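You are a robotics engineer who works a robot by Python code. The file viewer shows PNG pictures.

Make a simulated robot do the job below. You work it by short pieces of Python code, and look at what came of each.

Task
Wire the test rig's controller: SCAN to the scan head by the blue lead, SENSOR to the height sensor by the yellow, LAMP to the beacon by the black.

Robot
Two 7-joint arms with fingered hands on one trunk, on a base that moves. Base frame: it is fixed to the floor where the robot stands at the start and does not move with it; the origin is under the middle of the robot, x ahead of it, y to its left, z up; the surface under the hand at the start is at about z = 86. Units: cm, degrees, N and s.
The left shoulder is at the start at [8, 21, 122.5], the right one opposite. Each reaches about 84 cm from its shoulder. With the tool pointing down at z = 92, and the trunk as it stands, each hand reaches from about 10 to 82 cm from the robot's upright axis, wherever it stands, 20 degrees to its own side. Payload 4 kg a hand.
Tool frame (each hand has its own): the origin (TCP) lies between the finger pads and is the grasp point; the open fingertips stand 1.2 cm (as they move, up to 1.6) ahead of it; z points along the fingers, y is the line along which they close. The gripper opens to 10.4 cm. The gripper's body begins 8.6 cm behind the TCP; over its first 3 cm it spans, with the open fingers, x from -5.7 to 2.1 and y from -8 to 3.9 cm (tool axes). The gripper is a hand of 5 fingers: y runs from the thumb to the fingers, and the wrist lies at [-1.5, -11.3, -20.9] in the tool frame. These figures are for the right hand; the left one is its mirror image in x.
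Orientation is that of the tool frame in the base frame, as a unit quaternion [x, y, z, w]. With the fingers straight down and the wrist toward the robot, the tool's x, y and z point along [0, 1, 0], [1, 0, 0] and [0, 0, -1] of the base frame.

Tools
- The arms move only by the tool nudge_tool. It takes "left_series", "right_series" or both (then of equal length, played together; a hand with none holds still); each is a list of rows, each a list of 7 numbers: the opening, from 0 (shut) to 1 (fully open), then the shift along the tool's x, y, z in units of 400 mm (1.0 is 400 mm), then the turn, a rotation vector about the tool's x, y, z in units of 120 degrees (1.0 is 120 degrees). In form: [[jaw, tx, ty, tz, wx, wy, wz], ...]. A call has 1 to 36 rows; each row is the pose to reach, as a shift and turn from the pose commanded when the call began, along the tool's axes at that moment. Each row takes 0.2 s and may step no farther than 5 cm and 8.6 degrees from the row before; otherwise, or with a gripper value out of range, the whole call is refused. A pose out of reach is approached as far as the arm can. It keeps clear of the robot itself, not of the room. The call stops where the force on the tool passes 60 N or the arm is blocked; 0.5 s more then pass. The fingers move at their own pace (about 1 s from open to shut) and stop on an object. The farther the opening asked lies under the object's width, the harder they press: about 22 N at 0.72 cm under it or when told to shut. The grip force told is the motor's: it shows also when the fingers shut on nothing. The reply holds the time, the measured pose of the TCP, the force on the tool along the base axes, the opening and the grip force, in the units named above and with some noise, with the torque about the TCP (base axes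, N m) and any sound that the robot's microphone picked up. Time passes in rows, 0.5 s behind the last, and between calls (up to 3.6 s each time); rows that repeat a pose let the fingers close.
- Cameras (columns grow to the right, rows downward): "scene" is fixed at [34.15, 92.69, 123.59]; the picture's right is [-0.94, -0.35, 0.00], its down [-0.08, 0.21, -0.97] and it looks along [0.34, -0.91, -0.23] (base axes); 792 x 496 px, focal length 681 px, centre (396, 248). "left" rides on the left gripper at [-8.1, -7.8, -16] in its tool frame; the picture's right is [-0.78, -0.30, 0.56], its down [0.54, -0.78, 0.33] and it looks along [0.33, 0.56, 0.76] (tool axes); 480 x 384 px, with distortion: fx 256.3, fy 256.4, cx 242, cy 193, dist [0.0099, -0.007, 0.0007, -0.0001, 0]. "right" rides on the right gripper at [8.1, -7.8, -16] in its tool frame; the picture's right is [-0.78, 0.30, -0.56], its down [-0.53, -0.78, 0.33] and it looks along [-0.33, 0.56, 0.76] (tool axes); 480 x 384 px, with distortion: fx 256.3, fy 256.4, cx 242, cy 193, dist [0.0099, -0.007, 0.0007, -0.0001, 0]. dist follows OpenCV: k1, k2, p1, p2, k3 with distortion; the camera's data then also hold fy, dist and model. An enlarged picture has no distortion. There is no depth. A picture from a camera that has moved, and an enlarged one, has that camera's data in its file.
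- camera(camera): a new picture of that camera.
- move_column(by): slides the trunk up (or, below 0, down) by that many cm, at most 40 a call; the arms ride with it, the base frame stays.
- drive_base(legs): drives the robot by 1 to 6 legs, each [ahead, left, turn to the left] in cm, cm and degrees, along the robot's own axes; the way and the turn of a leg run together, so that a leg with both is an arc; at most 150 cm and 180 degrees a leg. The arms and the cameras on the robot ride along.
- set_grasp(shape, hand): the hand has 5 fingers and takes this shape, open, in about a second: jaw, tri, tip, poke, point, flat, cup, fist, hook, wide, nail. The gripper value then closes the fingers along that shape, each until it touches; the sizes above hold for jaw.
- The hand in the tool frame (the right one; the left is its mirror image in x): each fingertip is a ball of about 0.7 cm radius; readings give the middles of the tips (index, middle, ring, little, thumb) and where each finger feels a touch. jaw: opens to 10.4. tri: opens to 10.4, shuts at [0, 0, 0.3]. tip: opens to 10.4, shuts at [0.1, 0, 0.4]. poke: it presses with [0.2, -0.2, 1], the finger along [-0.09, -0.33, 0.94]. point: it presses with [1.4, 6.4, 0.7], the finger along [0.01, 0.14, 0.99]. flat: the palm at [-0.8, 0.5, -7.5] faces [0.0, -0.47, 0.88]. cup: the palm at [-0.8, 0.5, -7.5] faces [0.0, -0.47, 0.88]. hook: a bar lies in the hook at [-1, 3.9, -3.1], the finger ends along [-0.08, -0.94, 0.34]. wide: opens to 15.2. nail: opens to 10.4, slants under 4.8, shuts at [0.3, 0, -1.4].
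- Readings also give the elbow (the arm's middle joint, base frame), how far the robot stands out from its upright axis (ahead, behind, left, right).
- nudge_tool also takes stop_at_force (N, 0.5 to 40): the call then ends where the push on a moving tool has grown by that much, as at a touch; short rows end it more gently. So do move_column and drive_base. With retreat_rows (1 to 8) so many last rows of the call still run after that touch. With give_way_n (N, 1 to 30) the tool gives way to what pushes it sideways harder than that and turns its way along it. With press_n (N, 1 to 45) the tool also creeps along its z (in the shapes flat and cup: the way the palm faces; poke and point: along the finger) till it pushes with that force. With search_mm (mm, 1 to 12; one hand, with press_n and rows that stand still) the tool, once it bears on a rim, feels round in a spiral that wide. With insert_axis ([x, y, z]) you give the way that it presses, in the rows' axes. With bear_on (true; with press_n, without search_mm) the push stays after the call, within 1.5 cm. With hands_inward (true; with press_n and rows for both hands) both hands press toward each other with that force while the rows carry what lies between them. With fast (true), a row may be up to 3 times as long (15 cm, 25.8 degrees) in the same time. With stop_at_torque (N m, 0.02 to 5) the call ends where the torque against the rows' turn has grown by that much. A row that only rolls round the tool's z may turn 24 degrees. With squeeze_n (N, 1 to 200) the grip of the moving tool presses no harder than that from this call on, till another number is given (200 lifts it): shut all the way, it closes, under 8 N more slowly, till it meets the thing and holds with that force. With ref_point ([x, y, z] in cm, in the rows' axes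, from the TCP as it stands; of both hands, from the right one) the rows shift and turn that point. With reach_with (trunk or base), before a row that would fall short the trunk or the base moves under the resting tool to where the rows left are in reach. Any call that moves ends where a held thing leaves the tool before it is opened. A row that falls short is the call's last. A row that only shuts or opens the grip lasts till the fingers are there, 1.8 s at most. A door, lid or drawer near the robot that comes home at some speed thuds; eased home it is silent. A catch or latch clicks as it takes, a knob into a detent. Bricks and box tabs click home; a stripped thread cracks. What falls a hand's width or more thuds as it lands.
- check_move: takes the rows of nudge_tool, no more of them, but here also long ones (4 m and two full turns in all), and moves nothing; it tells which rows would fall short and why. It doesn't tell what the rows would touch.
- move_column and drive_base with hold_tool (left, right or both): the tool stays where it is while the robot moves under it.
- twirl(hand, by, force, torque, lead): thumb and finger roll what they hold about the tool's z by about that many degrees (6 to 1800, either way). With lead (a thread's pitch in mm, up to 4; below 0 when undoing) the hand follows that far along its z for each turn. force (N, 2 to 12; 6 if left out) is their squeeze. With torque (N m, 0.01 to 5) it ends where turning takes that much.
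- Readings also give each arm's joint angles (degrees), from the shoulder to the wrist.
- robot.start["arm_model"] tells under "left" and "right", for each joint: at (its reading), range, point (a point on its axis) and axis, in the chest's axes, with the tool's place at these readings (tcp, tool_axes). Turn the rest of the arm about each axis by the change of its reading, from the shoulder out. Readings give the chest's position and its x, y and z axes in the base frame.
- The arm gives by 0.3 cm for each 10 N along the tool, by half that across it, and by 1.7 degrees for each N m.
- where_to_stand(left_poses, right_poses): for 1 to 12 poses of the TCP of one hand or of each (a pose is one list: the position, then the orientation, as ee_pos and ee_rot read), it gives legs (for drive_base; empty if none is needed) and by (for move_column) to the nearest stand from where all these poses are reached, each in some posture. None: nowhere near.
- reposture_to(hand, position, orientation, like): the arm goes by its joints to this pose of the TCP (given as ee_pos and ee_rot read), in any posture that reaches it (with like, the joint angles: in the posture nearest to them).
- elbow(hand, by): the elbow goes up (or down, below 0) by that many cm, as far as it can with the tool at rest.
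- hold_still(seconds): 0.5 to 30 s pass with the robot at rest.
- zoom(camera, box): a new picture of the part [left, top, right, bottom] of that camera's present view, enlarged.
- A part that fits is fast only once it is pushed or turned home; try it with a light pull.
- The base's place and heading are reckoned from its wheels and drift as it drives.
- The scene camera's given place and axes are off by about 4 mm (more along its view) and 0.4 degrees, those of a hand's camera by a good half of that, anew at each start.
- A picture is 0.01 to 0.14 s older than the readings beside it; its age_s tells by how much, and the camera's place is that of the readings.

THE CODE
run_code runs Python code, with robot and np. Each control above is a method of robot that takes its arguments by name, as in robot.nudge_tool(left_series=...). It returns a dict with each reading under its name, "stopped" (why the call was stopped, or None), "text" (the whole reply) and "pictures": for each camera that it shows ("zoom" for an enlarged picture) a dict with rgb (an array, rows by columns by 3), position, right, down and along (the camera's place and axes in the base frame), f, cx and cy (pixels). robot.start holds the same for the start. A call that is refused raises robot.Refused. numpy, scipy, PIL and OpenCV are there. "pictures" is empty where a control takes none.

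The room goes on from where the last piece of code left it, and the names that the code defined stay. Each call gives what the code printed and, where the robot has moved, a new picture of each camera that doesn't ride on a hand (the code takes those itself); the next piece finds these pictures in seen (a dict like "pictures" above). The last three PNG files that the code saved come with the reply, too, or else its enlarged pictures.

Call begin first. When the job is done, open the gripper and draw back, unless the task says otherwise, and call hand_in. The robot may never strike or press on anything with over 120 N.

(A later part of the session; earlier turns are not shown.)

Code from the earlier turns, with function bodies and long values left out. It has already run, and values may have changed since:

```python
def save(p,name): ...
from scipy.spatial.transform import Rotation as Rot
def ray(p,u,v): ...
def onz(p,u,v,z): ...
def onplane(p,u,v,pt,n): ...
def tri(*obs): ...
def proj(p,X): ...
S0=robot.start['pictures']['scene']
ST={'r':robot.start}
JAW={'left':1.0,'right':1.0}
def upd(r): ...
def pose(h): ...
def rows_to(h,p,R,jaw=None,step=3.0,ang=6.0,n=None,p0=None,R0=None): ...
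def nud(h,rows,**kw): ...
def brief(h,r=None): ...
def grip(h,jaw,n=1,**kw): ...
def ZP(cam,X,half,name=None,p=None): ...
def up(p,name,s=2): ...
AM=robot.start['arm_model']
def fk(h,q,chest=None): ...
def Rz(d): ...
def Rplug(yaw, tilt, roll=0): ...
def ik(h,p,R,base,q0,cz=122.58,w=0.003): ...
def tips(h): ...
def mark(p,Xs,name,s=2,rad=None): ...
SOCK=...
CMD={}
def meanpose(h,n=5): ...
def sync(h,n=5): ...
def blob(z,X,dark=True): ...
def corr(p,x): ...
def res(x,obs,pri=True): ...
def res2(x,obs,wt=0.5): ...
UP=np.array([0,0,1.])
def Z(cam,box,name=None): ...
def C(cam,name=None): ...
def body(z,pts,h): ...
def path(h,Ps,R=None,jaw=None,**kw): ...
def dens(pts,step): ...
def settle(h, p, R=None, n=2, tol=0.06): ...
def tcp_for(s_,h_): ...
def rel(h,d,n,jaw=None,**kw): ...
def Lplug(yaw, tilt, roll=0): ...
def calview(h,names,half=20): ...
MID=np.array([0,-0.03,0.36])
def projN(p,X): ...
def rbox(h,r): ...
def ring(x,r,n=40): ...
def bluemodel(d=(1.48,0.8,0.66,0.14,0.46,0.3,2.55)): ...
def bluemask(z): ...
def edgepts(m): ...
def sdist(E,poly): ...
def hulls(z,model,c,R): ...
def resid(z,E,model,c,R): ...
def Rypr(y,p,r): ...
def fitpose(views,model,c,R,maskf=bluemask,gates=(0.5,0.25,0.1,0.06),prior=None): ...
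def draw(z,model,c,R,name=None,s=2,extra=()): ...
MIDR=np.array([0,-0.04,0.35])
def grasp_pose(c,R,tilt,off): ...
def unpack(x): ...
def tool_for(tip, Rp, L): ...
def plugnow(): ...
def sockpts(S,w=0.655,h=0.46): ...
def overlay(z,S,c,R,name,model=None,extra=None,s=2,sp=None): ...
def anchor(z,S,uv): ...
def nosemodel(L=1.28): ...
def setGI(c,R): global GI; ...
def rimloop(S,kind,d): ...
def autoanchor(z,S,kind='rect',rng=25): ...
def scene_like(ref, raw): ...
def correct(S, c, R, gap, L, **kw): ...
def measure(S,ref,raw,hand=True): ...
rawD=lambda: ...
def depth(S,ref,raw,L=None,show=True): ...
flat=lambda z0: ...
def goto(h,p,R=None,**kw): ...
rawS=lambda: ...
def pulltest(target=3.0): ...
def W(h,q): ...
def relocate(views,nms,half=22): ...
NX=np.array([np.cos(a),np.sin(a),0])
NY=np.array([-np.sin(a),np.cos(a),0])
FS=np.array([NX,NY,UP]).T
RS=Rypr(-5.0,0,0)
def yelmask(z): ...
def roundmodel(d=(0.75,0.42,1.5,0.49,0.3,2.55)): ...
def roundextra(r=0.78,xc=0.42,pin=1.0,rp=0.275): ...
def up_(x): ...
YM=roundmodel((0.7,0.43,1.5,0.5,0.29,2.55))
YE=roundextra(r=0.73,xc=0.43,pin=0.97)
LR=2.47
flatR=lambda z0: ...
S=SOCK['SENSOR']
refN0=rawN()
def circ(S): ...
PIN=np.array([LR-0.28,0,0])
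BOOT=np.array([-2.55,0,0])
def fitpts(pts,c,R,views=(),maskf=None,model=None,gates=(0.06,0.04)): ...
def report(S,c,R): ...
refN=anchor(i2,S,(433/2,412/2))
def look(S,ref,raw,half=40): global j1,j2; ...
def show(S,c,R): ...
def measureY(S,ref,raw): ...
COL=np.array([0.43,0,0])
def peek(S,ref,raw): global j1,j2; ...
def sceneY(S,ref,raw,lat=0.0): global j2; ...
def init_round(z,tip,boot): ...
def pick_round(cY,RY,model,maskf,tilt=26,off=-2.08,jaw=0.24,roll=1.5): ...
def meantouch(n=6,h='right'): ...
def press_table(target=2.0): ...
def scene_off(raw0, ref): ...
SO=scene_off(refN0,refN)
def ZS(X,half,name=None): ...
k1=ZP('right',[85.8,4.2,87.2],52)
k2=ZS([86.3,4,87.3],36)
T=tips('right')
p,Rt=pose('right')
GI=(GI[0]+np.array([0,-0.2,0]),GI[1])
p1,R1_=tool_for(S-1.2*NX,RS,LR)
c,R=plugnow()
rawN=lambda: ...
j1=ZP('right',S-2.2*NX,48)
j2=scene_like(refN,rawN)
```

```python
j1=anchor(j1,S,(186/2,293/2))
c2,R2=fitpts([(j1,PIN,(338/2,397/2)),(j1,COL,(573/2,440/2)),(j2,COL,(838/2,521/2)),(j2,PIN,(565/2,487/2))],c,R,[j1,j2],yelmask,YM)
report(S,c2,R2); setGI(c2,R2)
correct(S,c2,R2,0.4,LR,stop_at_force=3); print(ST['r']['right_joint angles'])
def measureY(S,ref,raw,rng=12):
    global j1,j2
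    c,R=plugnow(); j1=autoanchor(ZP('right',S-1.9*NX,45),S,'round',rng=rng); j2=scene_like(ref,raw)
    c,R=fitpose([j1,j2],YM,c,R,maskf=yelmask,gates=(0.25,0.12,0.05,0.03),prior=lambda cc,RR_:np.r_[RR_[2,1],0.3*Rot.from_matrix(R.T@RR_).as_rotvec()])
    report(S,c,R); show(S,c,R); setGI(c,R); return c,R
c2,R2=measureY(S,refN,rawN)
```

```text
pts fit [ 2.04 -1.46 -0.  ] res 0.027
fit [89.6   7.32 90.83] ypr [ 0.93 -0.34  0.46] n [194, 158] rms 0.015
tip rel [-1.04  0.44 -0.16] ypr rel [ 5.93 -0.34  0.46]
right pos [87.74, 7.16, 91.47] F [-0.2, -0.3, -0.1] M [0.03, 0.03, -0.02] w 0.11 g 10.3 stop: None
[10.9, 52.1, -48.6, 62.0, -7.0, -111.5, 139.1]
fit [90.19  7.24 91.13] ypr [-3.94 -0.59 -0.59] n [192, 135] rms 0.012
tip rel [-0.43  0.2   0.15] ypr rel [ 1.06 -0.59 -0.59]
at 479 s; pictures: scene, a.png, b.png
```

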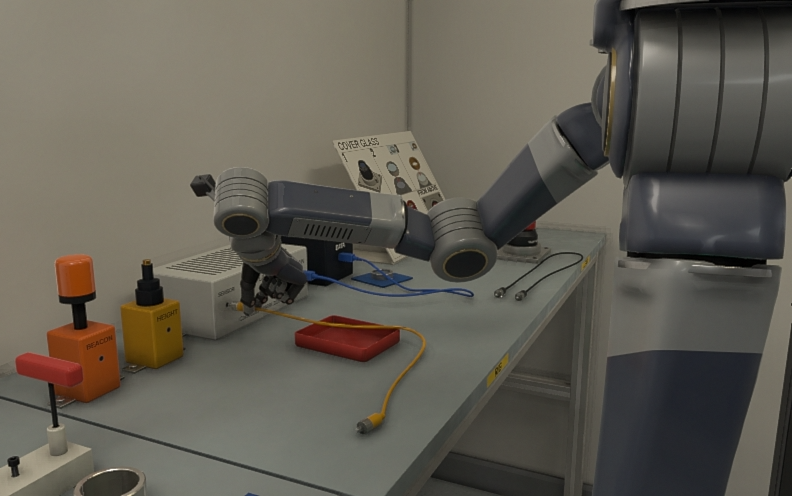

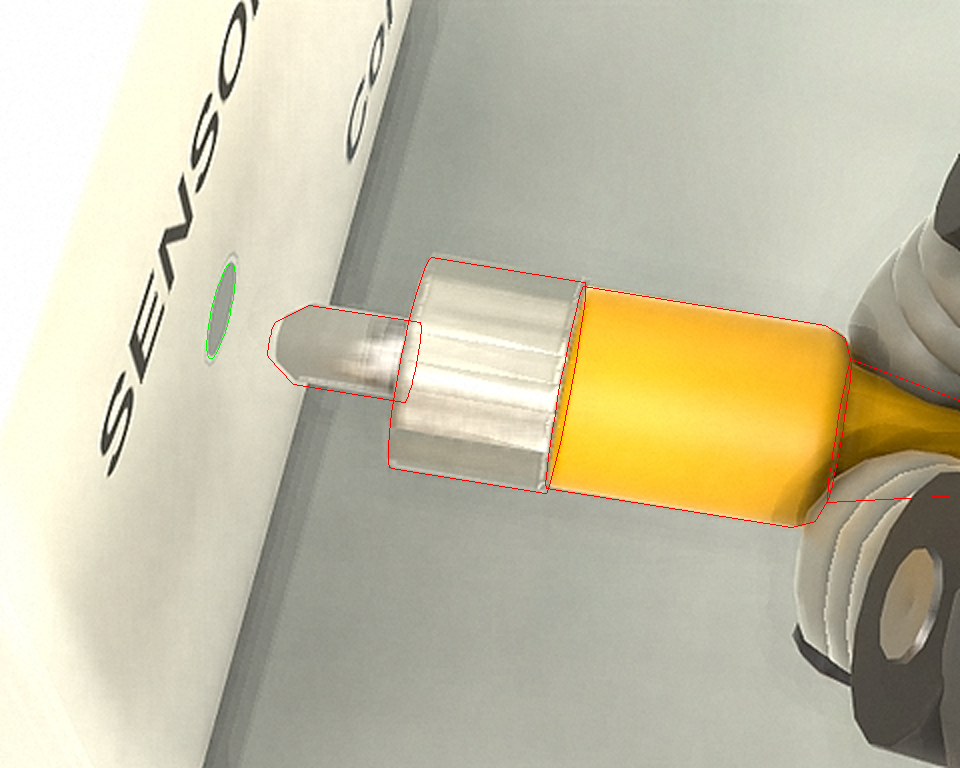

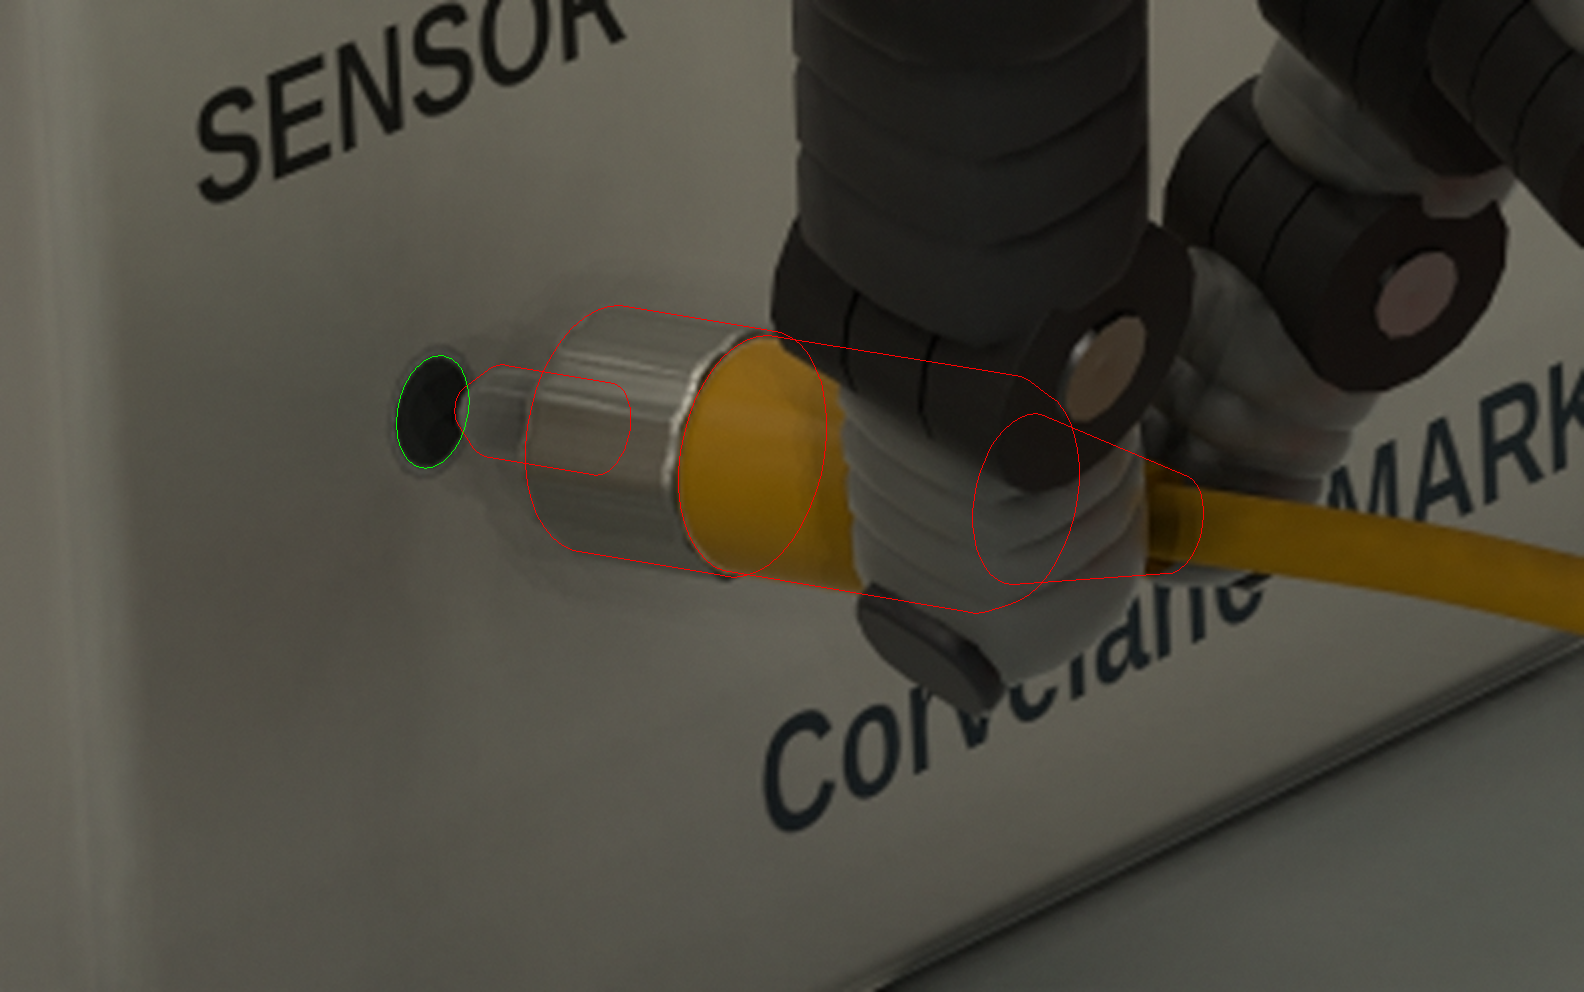

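```python
def trim(S,ref,raw,meas,c2,R2,gap=0.12,n=5):
    for i in range(n):
        t=FS.T@(c2+R2[:,0]*LR-S)
        if abs(t[1])<0.06 and abs(t[2])<0.06 and t[0]>-0.25: break
        goto('right',CMD['right'][0]-0.75*(NY*t[1]+UP*t[2])+NX*0.7*(-gap-t[0]),hold=3,stop_at_force=3,quiet=True)
        c2,R2=meas(S,ref,raw)
    return c2,R2
c2,R2=trim(S,refN,rawN,measureY,c2,R2)
```

```text
fit [90.4   7.03 90.97] ypr [-3.84 -0.53  2.72] n [207, 135] rms 0.012
tip rel [-0.2   0.02 -0.01] ypr rel [ 1.16 -0.53  2.72]
at 480 s; pictures: scene, a.png, b.png
```

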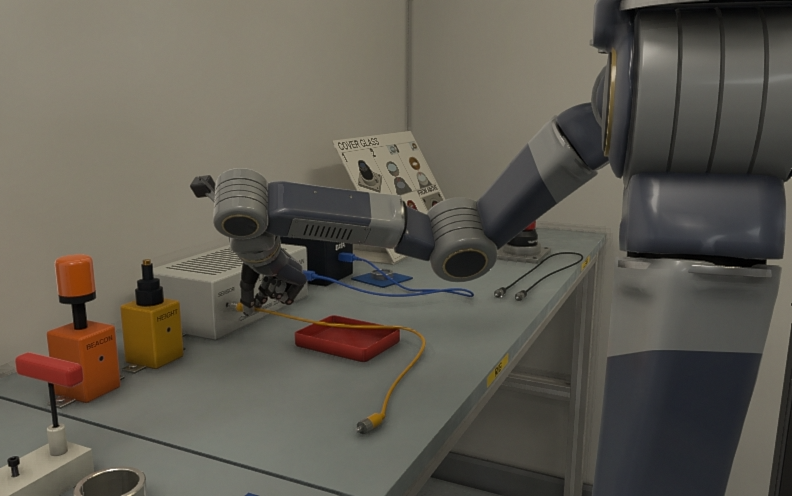

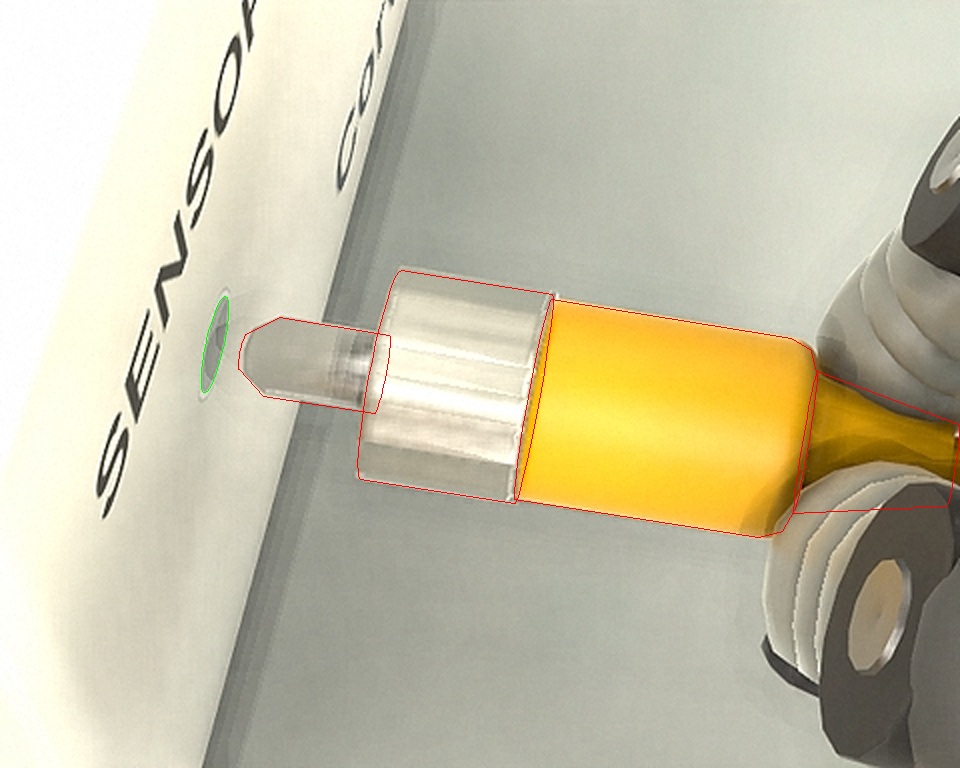

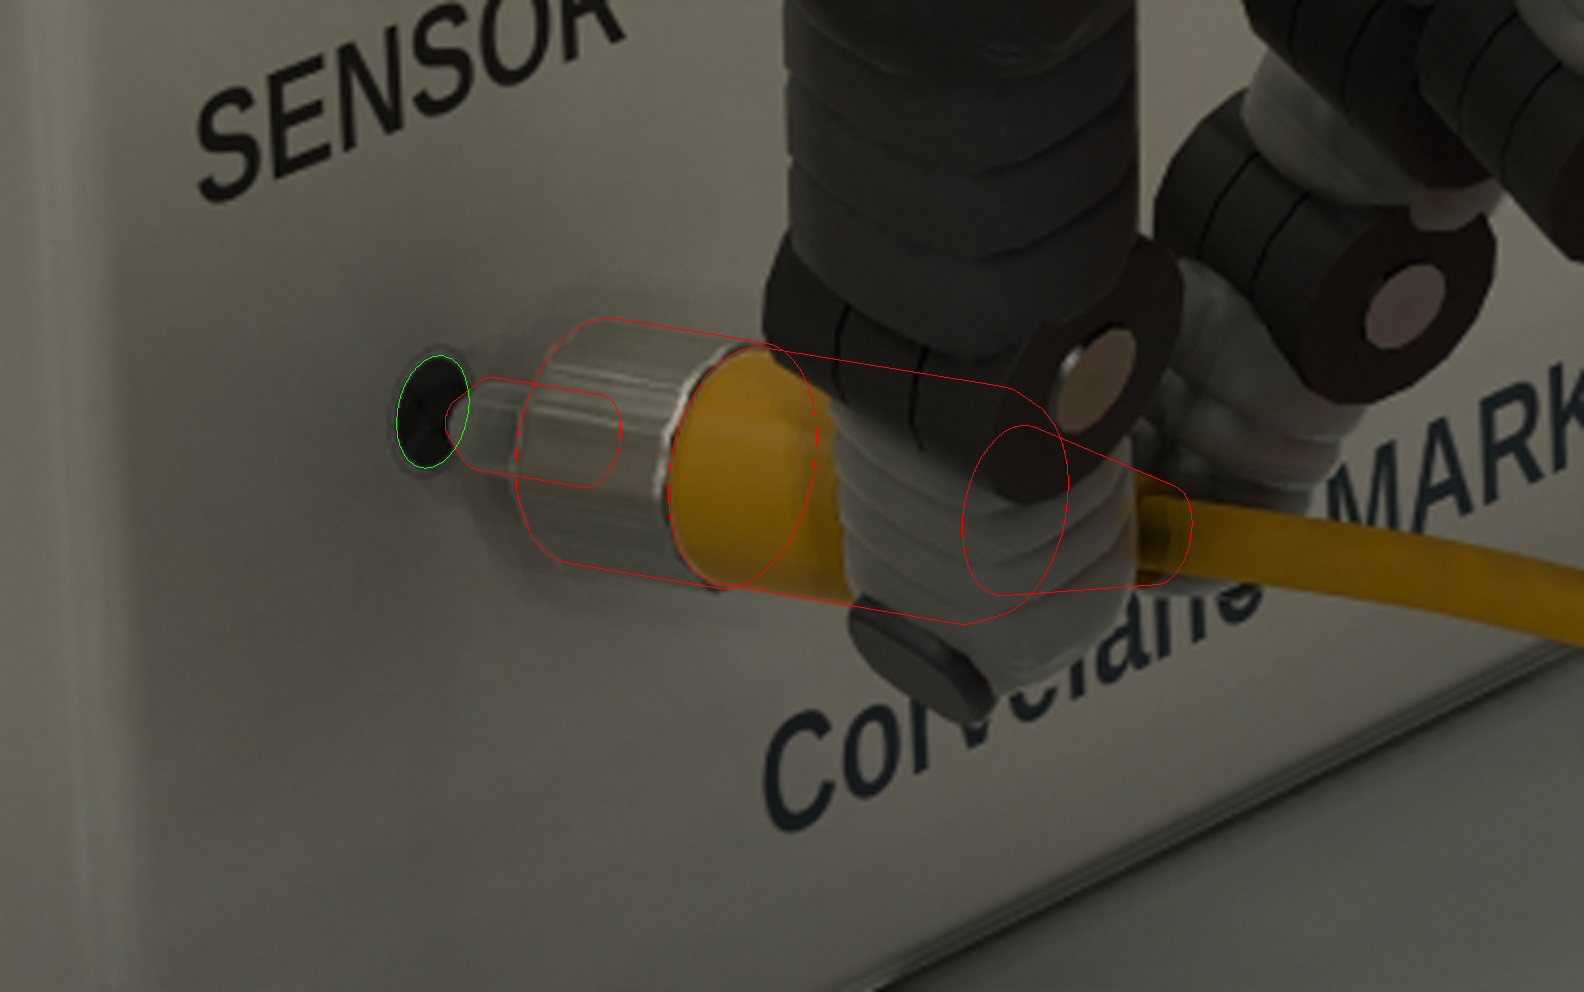

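```python
def stepin(S,ref,raw,d=0.3,lim=6,scene=None):
    r=goto('right',CMD['right'][0]+NX*d,step=0.08,hold=2,stop_at_force=lim,quiet=True)
    s=ST['r']; print('F',s.get('right_mean force'),s['right_wrist_force'],'touch',[t for t in s.get('right_touch') or [] if t],'w',s['right_width'],'g',s['right_gripper_force'],r['stopped'] and 'STOP')
    return (scene or sceneY)(S,ref,raw),r
for i in range(2):
    (c,R),r=stepin(S,refN,rawN)
j1=ZP('right',S-1.9*NX,45); show(S,c,R)
```

```text
F [-0.7, -0.14, -0.33] [-0.9, 0.9, -0.2] touch [[0.21, 0.21, 0.51], [0.07, -0.6, 0.42]] w 0.11 g 10.2 None
fit [90.7   6.99 90.97] ypr [-3.97 -0.29 -0.09] n [134] rms 0.01
tip rel [ 0.1   0.   -0.02] ypr rel [ 1.03 -0.29 -0.09]
F [-3.14, -0.54, -0.43] [-3.5, 0.3, -0.2] touch [[0.17, 0.27, 0.46], [0.16, -0.56, 0.43]] w 0.07 g 10.2 None
fit [90.86  7.01 90.97] ypr [-4.79 -0.31 -0.17] n [132] rms 0.01
tip rel [ 0.26  0.   -0.02] ypr rel [ 0.21 -0.31 -0.17]
at 483 s; pictures: scene, a.png, b.png
```

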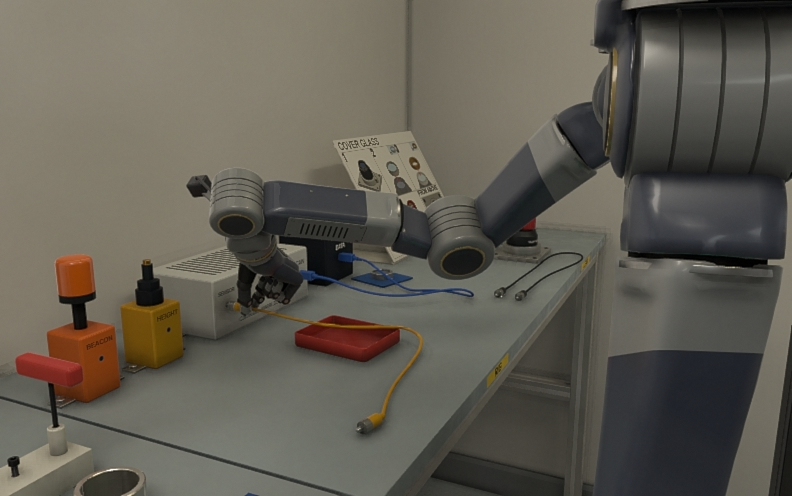

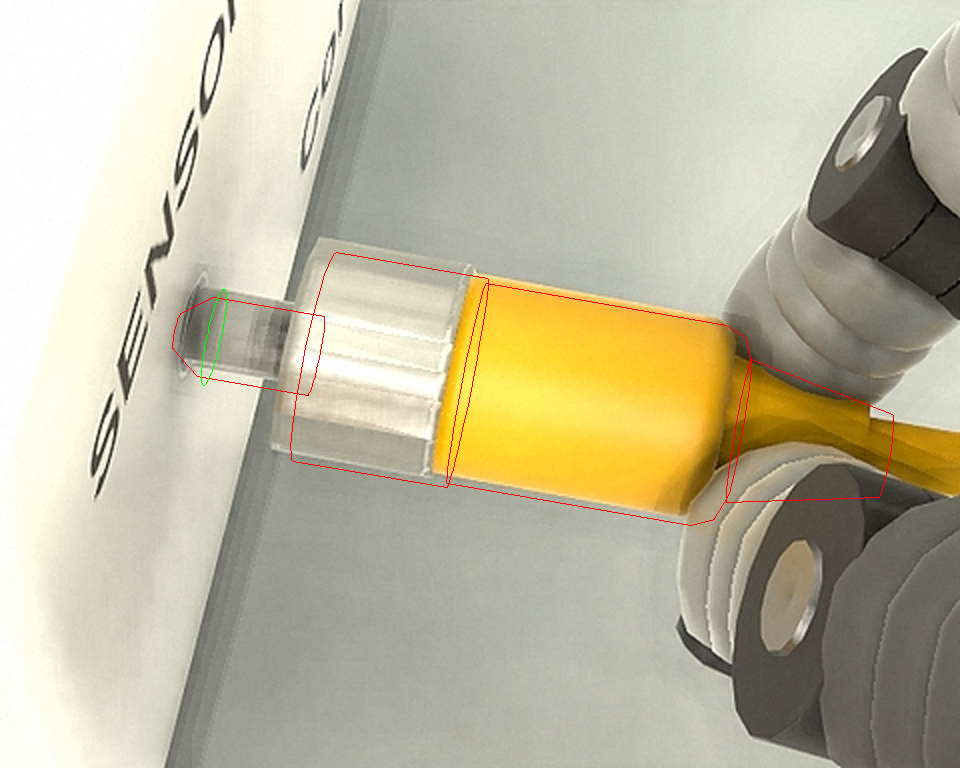

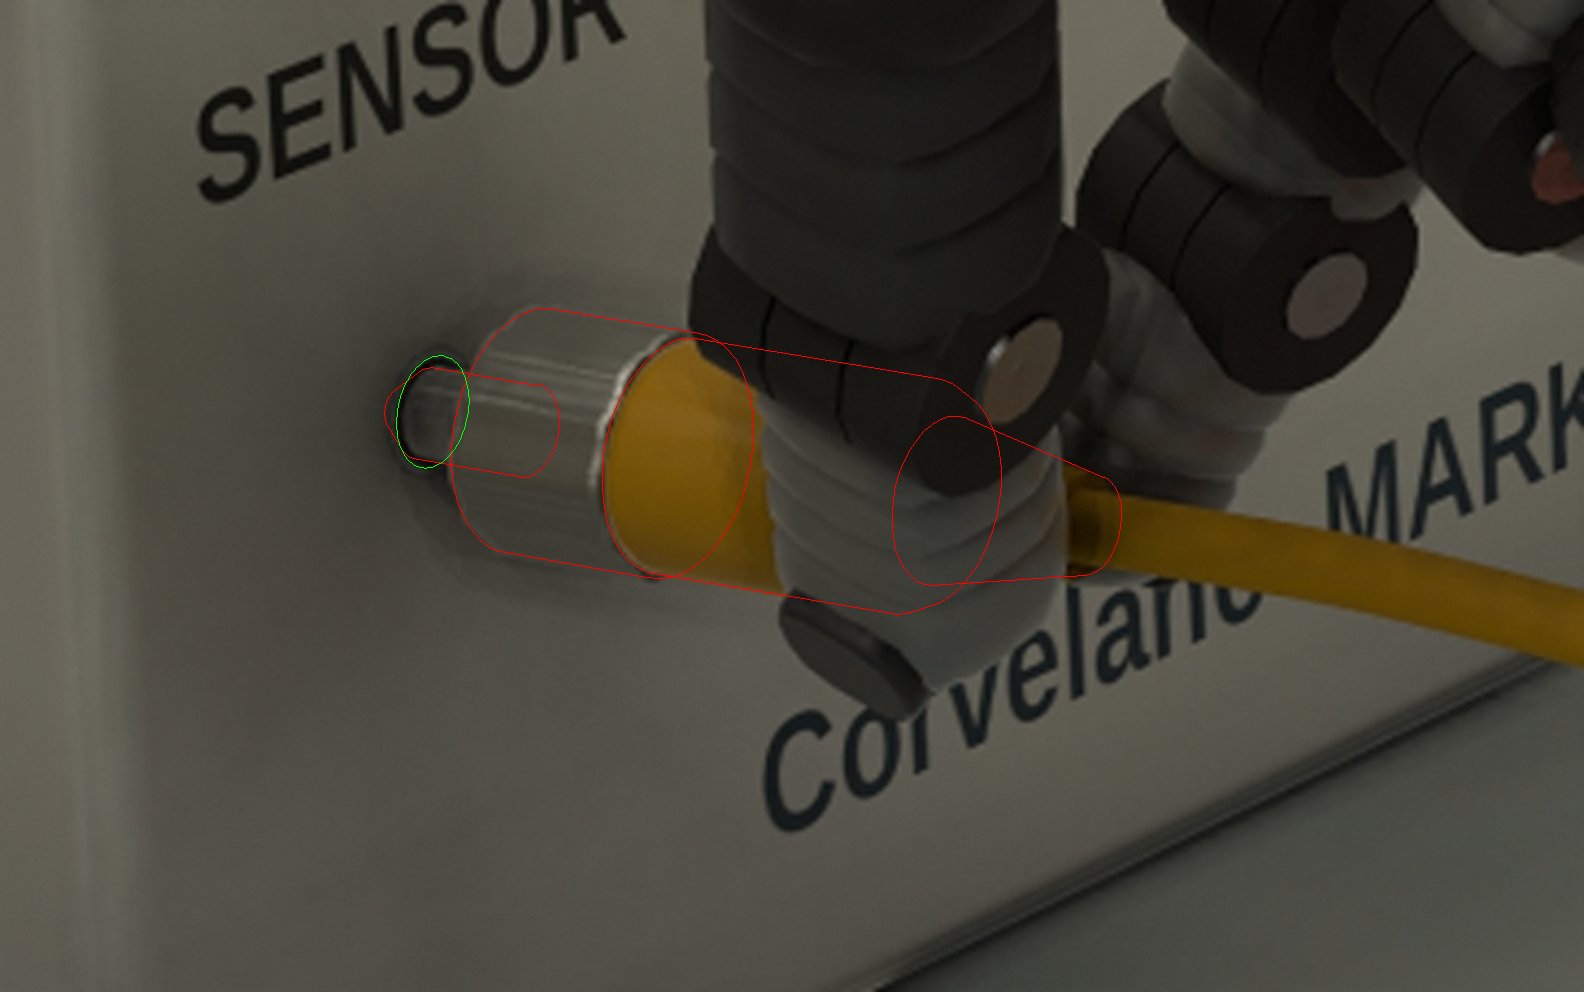

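```python
def pushhome(S,ref,raw,scene=None,n=6):
    for i in range(n):
        (c,R),r=stepin(S,ref,raw,scene=scene)
        d=(c+R[:,0]*LR-S)@NX; f=-np.array(ST['r']['right_wrist_force'])@NX; pit=np.degrees(np.arcsin(R[2,0]))
        if 'snap' in r['text'] or 'click' in r['text'] or r['stopped'] or f>15 or abs(pit)>5 or d>0.97: break
    return c,R
c,R=pushhome(S,refN,rawN)
j1=ZP('right',S-1.9*NX,45); show(S,c,R)
```

```text
ERR [-0.12 -0.15 -0.31] 0.5
F [-4.15, -0.39, 0.21] [-5.8, -0.4, -0.6] touch [[0.17, 0.24, 0.51], [0.01, -0.59, 0.35]] w 0.07 g 10.0 None
fit [90.94  6.96 90.96] ypr [-3.75 -0.29  0.1 ] n [135] rms 0.011
tip rel [ 0.35  0.   -0.02] ypr rel [ 1.25 -0.29  0.1 ]
  ERR [-0.22 -0.09 -0.32] 0.3
F [-7.94, -0.67, -0.4] [-7.2, 0.2, -0.7] touch [[0.07, 0.17, 0.46], [-0.02, -0.47, 0.35]] w 0.07 g 9.6 None
fit [91.06  6.91 90.89] ypr [-2.86 -1.8  -0.09] n [129] rms 0.013
tip rel [ 0.46  0.   -0.03] ypr rel [ 2.14 -1.8  -0.09]
  ERR [-0.46 -0.12 -0.16] 0.3
F [-9.55, -0.73, -0.11] [-8.1, -0.7, 1.1] touch [[0.26, 0.26, 0.53], [-0.11, -0.46, 0.39]] w 0.07 g 9.9 None
fit [91.11  6.88 90.91] ypr [-2.25 -1.38 -0.19] n [131] rms 0.015
tip rel [ 0.51  0.   -0.03] ypr rel [ 2.75 -1.38 -0.19]
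  ERR [-0.51 -0.12 -0.16] 0.5
F [-12.59, -1.01, -0.59] [-12.8, -1.1, -0.1] touch [[0.25, 0.33, 0.54], [-0.16, -0.54, 0.34]] w 0.06 g 9.8 None
fit [91.18  6.87 90.92] ypr [-2.11 -0.97  0.08] n [127] rms 0.015
tip rel [ 0.59  0.   -0.03] ypr rel [ 2.89 -0.97  0.08]
  ERR [-0.5  -0.13 -0.04] 0.5
['heard: snap']
F [-10.66, 0.05, 0.24] [-10.2, 0.6, 0.5] touch [[0.29, 0.3, 0.46], [-0.2, -0.56, 0.27]] w 0.06 g 10.0 None
fit [91.56  6.79 90.91] ypr [-1.02 -1.32  0.25] n [130] rms 0.02
tip rel [ 0.97  0.   -0.04] ypr rel [ 3.98 -1.32  0.25]
at 490 s; pictures: scene, a.png, b.png
```

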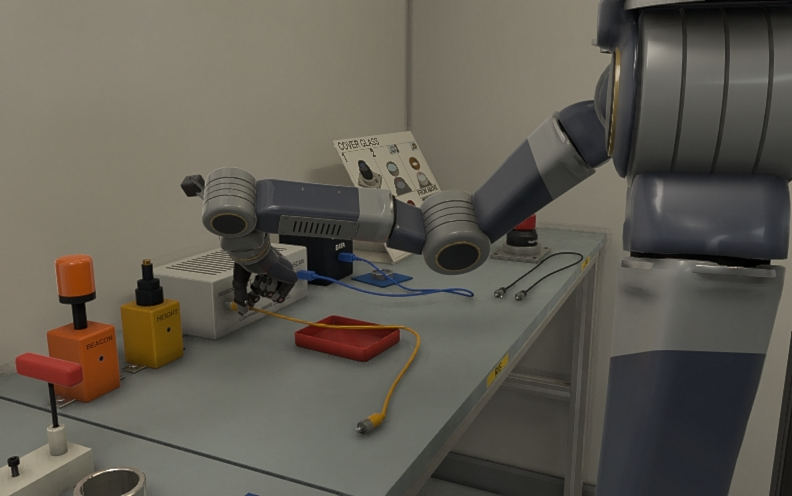

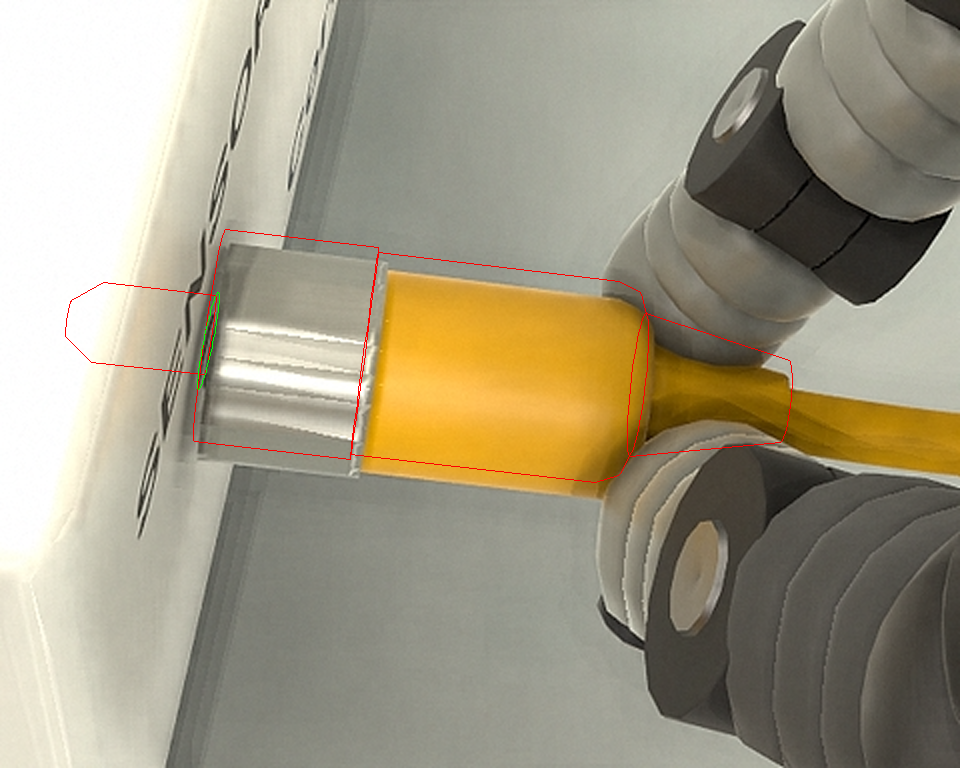

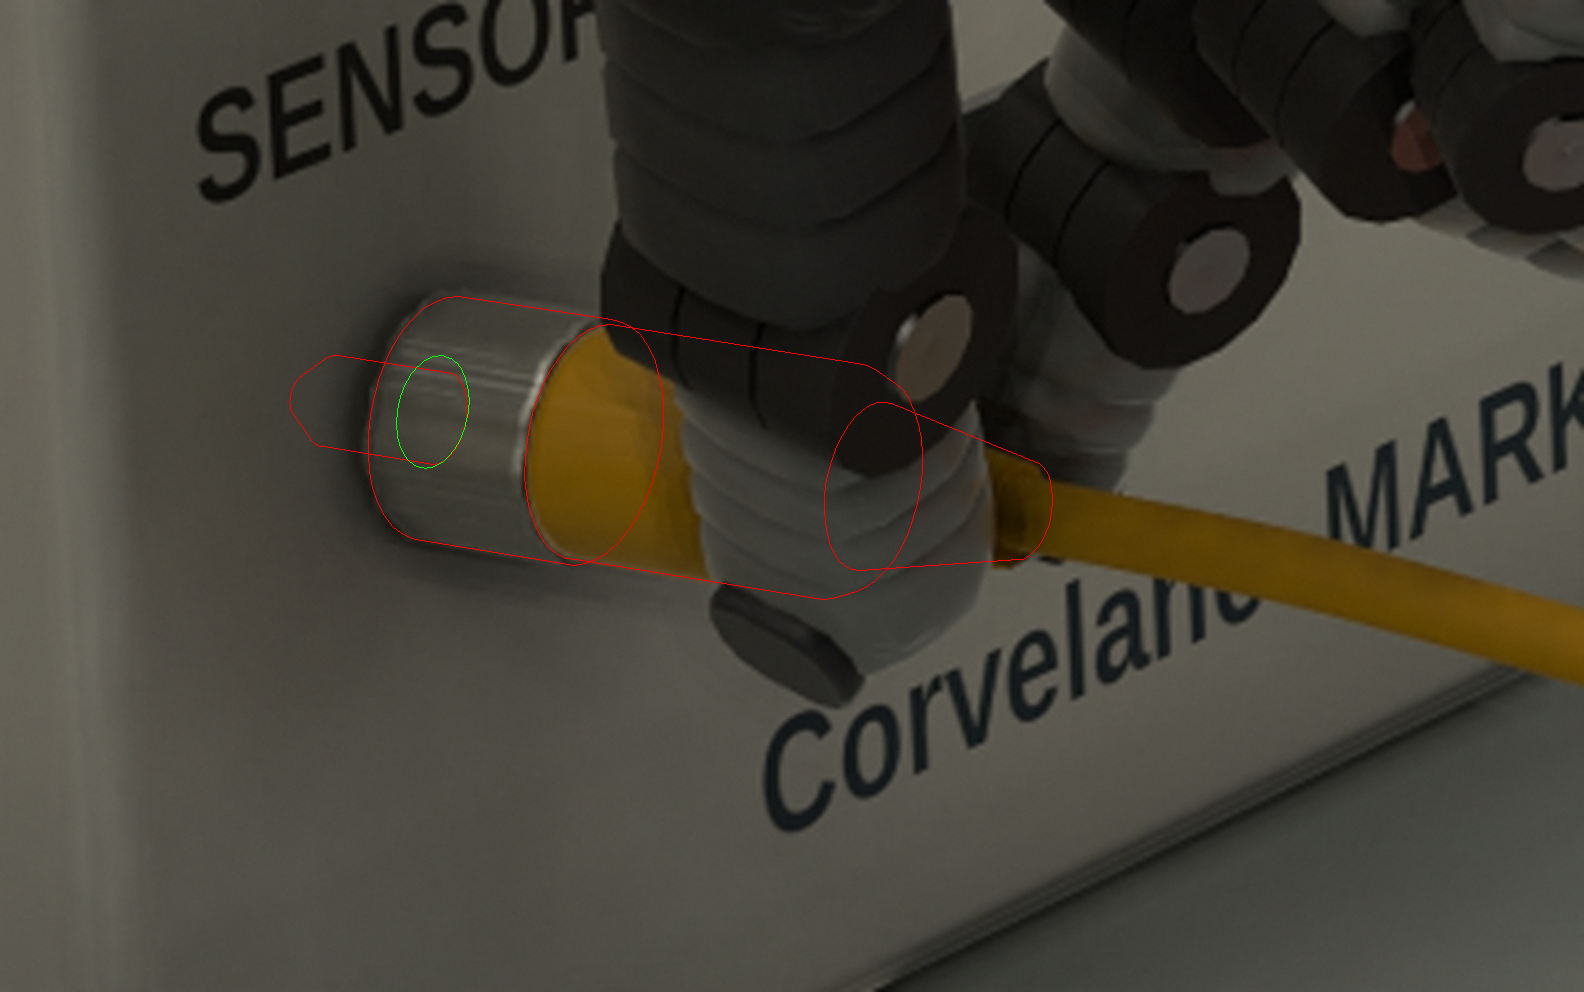

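```python
def pulltest(target=2.5,n=14):
    out=[]
    for i in range(n):
        rows=rows_to('right',CMD['right'][0]-NX*0.13,CMD['right'][1],p0=CMD['right'][0],R0=CMD['right'][1])*4
        nud('right',rows); CMD['right']=(CMD['right'][0]-NX*0.13,CMD['right'][1])
        f=float(np.array(ST['r']['right_mean force'])@NX); out.append((round(f,1),round(float(pose('right')[0]@NX),2)))
        if f>target: break
    print(out); return f
f=pulltest(); c,R=sceneY(S,refN,rawN)
goto('right',CMD['right'][0]+NX*0.15,hold=1)
grip('right',0.25,n=2)
goto('right',CMD['right'][0]-CMD['right'][1][:,2]*5,step=0.8,stop_at_force=5)
c,R=sceneY(S,refN,rawN) if False else (c,R)
j2=scene_like(refN,rawN); cS,RSx=fitpose([j2],YM,S-1.5*NX,RS,maskf=yelmask,gates=(0.2,0.1,0.04),prior=lambda cc,RR_:np.r_[RR_[2,1],2*((cc+RR_[:,0]*LR-S)@NY),3*RR_[:,0]@NY]); report(S,cS,RSx); overlay(j2,S,cS,RSx,'a.png',YM,YE,s=1,sp=circ(S))
print('Y2',onz(S0,368,423,86.7))
```

```text
[(-9.9, 88.48), (-6.9, 88.47), (-6.6, 88.47), (-5.0, 88.43), (-2.0, 88.29), (0.1, 88.47), (1.8, 88.25), (4.3, 88.2)]
fit [91.61  6.84 90.94] ypr [-2.29 -0.95  0.52] n [134] rms 0.015
tip rel [ 1.02  0.   -0.02] ypr rel [ 2.71 -0.95  0.52]
right pos [89.17, 6.81, 91.26] F [1.8, 0.4, 0.0] M [0.03, 0.06, -0.01] w 0.01 g 10.4 stop: None
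right pos [86.94, 7.29, 95.8] F [-0.3, 0.0, 0.0] M [-0.02, 0.0, -0.01] w 2.52 g 0.0 stop: None
fit [91.56  6.91 90.97] ypr [-3.79 -0.9   3.07] n [297] rms 0.01
tip rel [0.97 0.   0.01] ypr rel [ 1.21 -0.9   3.07]
Y2 [61.72 27.1  86.7 ]
at 501 s; pictures: scene, a.png
```

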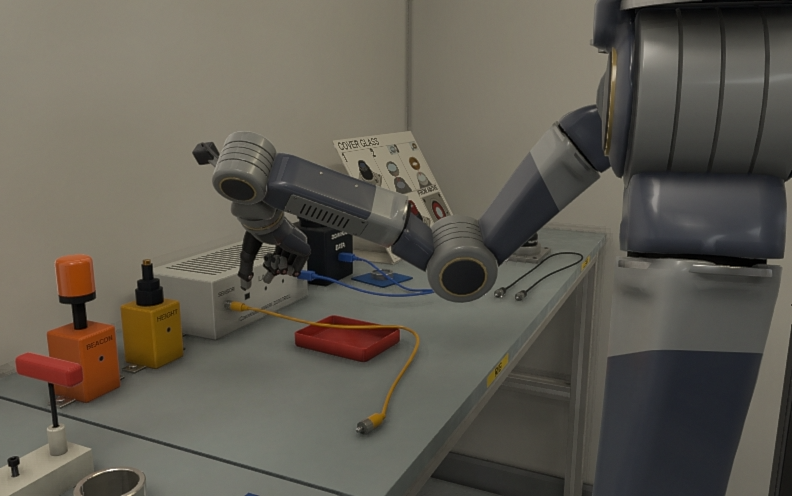

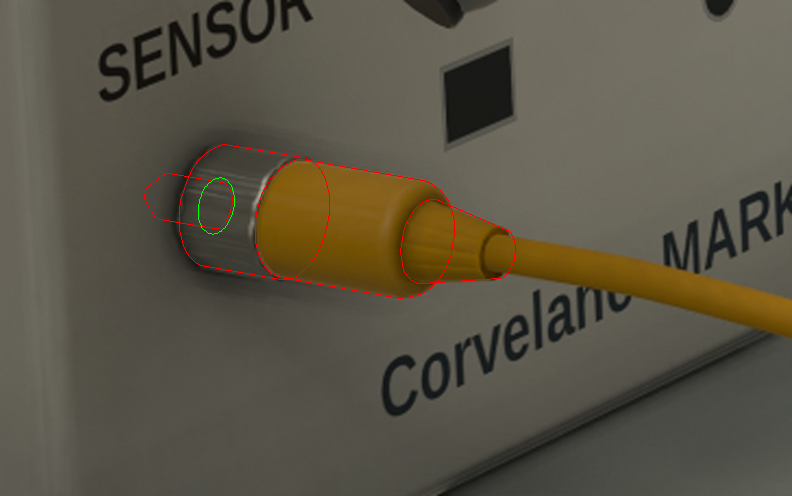

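```python
goto('right',[80,2,99],Rplug(35,26)); goto('right',[72,2,101],Rplug(70,26)); print(ST['r']['right_joint angles'],ST['r']['right_elbow'])
print('T handle',onplane(S0,20,356,[85,47,0],[0,1,0]),onplane(S0,80,368,[85,47,0],[0,1,0]))
base=(24.7,25.9,5.2)
q_start=np.array(ST['r']['left_joint angles'])
q_goal,e_,el=ik('left',[66,42,104],Lplug(-100,15),base,np.array([62,70,-82,125,57,-79,60.]),w=0.1); print(q_goal.round(0),e_,el)
HP=np.array([[0,0,0],[0,5,-6],[4,4,-6],[0,-4,-8],[-8.1,-7.8,-16],[1.5,-11.3,-20.9]]); HR=np.array([2,2,2,3,3,5.5])
def clear(q):
    P,RT,pts=W('left',q); X=np.r_[P+HP@RT.T,[pts[3],(pts[3]+pts[5])/2]]; r=np.r_[HR,5.5,4.5]
    edge=51.5+0.088*X[:,1]
    db=np.hypot(np.clip(edge-X[:,0],0,None),np.clip(X[:,2]-np.where(X[:,0]>edge+8,93,87),0,None))-r
    dc=np.linalg.norm(X-S0['position'],axis=1)-r-5
    rel=X[:,:2]-np.array(base[:2]); dbody=np.linalg.norm(rel,axis=1)-r-14
    return min(db.min(),dc.min(),dbody.min())
rs=np.random.RandomState(1); rg=np.array(AM['left']['range'])*0.93
def score(ws):
    qs=[q_start]+ws+[q_goal]; m=min(clear(a_+(b_-a_)*t) for a_,b_ in zip(qs[:-1],qs[1:]) for t in np.linspace(0.1,1,7))
    return min(m,9)-0.004*sum(np.abs(b_-a_).sum() for a_,b_ in zip(qs[:-1],qs[1:])),m
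ws=[np.array([95,18,-10,70,50,-40,0.]),np.array([90,40,-45,120,60,-70,25.])]; best=score(ws)
for it in range(500):
    w2=[np.clip(w+rs.randn(7)*8,rg[:,0],rg[:,1]) for w in ws]
    for w in w2: w[1]=max(w[1],14)
    s_=score(w2)
    if s_[0]>best[0]: best,ws=s_,w2
print(best,[w.round(0) for w in ws])
LWAY=[q_start]+ws+[q_goal]
for a_,b_ in zip(LWAY[:-1],LWAY[1:]):
    for t in (0.33,0.66,1): P,RT,pts=W('left',a_+(b_-a_)*t); print(P.round(0),pts[5].round(0),pts[3].round(0))
```

```text
right pos [80.05, 1.74, 99.0] F [-0.3, -0.5, 0.9] M [-0.03, 0.0, 0.02] w 2.52 g 0.0 stop: None
right pos [72.17, 1.65, 100.84] F [1.0, 0.4, -0.1] M [0.0, 0.03, -0.02] w 2.52 g 0.1 stop: None
  ERR [ 0.17 -0.35 -0.16] 0.5
[50.1, 22.2, -23.9, 122.8, 29.4, -99.7, 25.8] [41.34, -1.67, 93.83]
T handle [89.94 47.   98.43] [82.5  47.   98.28]
[ 60.  72. -76. 122.  66. -74.  47.] 0.008278485758834813 [ 40.56  74.06 112.83]
(np.float64(6.896921809030508), np.float64(8.866360940686)) [array([ 81.,  35., -11.,  62.,  75., -23., -26.]), array([ 70.,  34., -59., 115.,  74., -57.,   1.])]
[32. 94. 57.] [26. 79. 75.] [31. 56. 94.]
[ 41. 107.  77.] [31. 89. 88.] [31. 60. 95.]
[ 55. 109. 100.] [ 38.  92. 102.] [31. 63. 97.]
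[ 71.  93. 107.] [ 48.  85. 109.] [32. 63. 97.]
[ 78.  69. 110.] [ 55.  74. 114.] [32. 63. 97.]
[ 73.  46. 110.] [ 56.  61. 117.] [33. 63. 97.]
[ 71.  42. 108.] [ 57.  58. 120.] [ 35.  68. 101.]
[ 68.  41. 106.] [ 57.  54. 122.] [ 38.  72. 107.]
[ 66.  42. 104.] [ 56.  51. 124.] [ 41.  74. 113.]
at 505 s; pictures: scene
```

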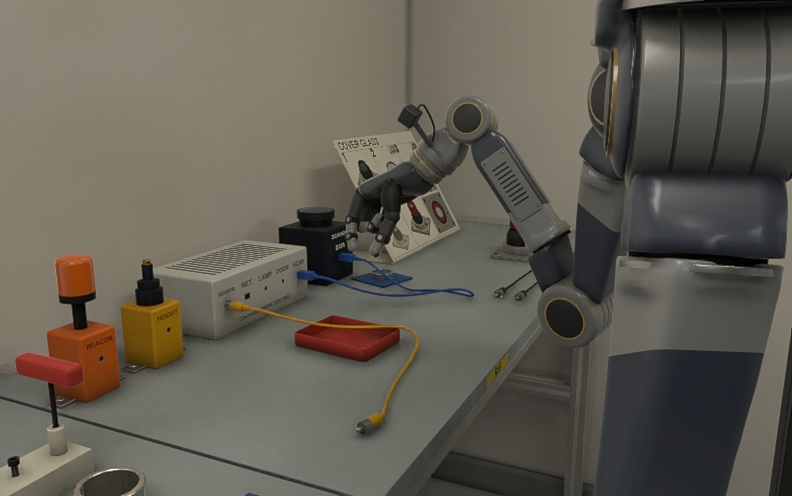

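```python
print(MID,MIDR,LR,YM is None)
p=C('scene','s.png'); p=C('right','r.png')
```

```text
[ 0.   -0.03  0.36] [ 0.   -0.04  0.35] 2.47 False
at 505 s; pictures: s.png, r.png
```

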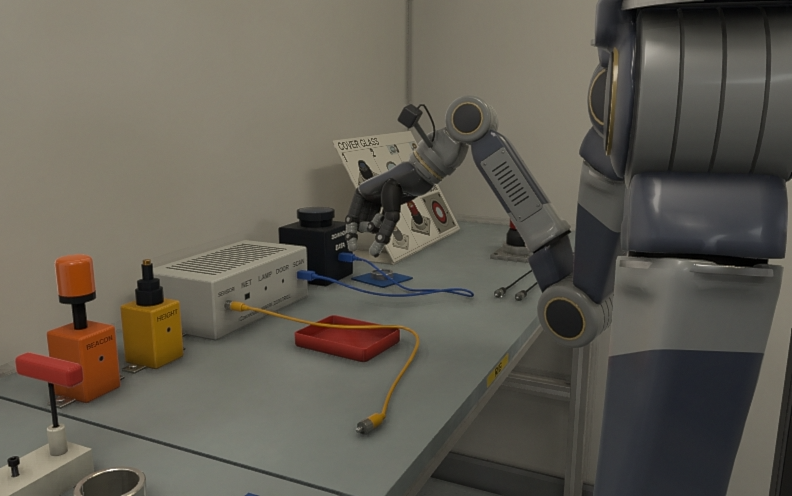

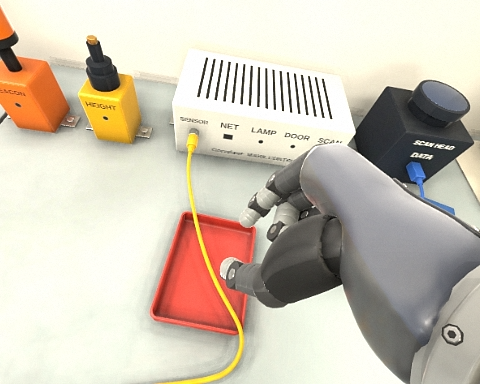

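```python
r=upd(robot.set_grasp(shape='nail',hand='right')); JAW['right']=1
print(r['text'][:1500])
for j in [0.5,0.4,0.3,0.25,0.2,0.15,0.1,0.05,0.0]:
    r=grip('right',j,2,squeeze_n=5); print(j,r['right_width'],r['right_fingertips'][0],r['right_fingertips'][4],r['right_fingertips'][1],r['right_ee_pos'])
    if j==0.25:
        ZP('right',pose('right')[0],90,'a.png'); ZP('scene',pose('right')[0],50,'b.png',p=S0)
ZP('right',pose('right')[0],90,'c.png')
```

```text
time: 506.3
left_ee_pos: [31.23, 73.23, 44.07]
left_ee_rot: [-0.368, 0.892, -0.142, 0.219]
left_wrist_force: [0.0, 0.1, -0.4]
left_moment: [-0.02, 0.01, -0.02]
left_width: 2.16
left_gripper_force: 0.2
left_shape: tip
left_fingertips: [[-0.01, 1.93, 0.39], [0.91, -0.36, -4.76], [2.57, -0.71, -5.42], [3.58, -0.92, -6.15], [-0.01, -1.88, 0.26]]
left_joint angles: [89.6, 13.1, 24.0, 12.2, 38.8, -9.9, -16.4]
left_elbow: [31.39, 52.71, 93.01]
right_ee_pos: [72.18, 1.65, 100.79]
right_ee_rot: [0.796, 0.562, 0.185, -0.128]
right_wrist_force: [0.1, 0.2, 0.3]
right_moment: [0.02, -0.02, 0.01]
right_width: 9.05
right_gripper_force: 0.0
right_shape: nail
right_fingertips: [[0.04, 5.82, 0.22], [-0.87, -0.4, -4.76], [-2.45, -0.65, -5.55], [-3.57, -0.77, -6.23], [0.02, -5.84, 0.21]]
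right_joint angles: [50.1, 22.2, -24.0, 122.8, 29.3, -99.7, 25.9]
right_elbow: [40.97, -1.66, 94.03]
trunk travel left (down, up): [-60.0, 24.0]
robot x, y, heading: [24.69, 25.92, 5.2]
stands out: [51.2, 27.0, 51.8, 37.8]
chest position: [24.93, 25.83, 122.57]
chest axes: [[0.9956, 0.0937, -0.0012], [-0.0937, 0.9956, -0.0001], [0.0011, 0.0002, 1.0]]
0.5 5.44 [0.04, 3.07, -0.8] [0.05, -3.08, -1.1] [-0.87, -0.42, -5.08] [72.18, 1.65, 100.79]
0.4 4.21 [0.07, 2.78, -1.42] [0.05, -2.91, -1.53] [-0.91, -0.35, -4.67] [72.18, 1.65, 100.79]
0.3 3.05 [0.21, 2.18, -1.4] [0.23, -2.39, -1.5] [-0.79, -0.45, -4.82] [72.18, 1.65, 100.79]
0.25 2.62 [0.21, 2.0, -1.45] [0.26, -2.09, -1.54] [-0.95, -0.43, -4.68] [72.18, 1.65, 100.79]
0.2 2.04 [0.28, 1.65, -1.36] [0.22, -1.74, -1.51] [-0.8, -0.42, -4.66] [72.18, 1.65, 100.79]
0.15 1.52 [0.31, 1.35, -1.38] [0.31, -1.53, -1.61] [-0.91, -0.34, -4.65] [72.18, 1.65, 100.79]
0.1 1.09 [0.27, 1.22, -1.43] [0.18, -1.32, -1.49] [-0.85, -0.42, -4.81] [72.18, 1.65, 100.79]
0.05 0.61 [0.35, 1.02, -1.28] [0.34, -0.98, -1.61] [-0.85, -0.42, -4.81] [72.18, 1.65, 100.79]
0.0 0.0 [0.41, 0.41, -1.38] [0.32, -0.68, -1.47] [-0.81, -0.43, -5.04] [72.18, 1.65, 100.79]
at 518 s; pictures: scene, a.png, b.png, c.png
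```

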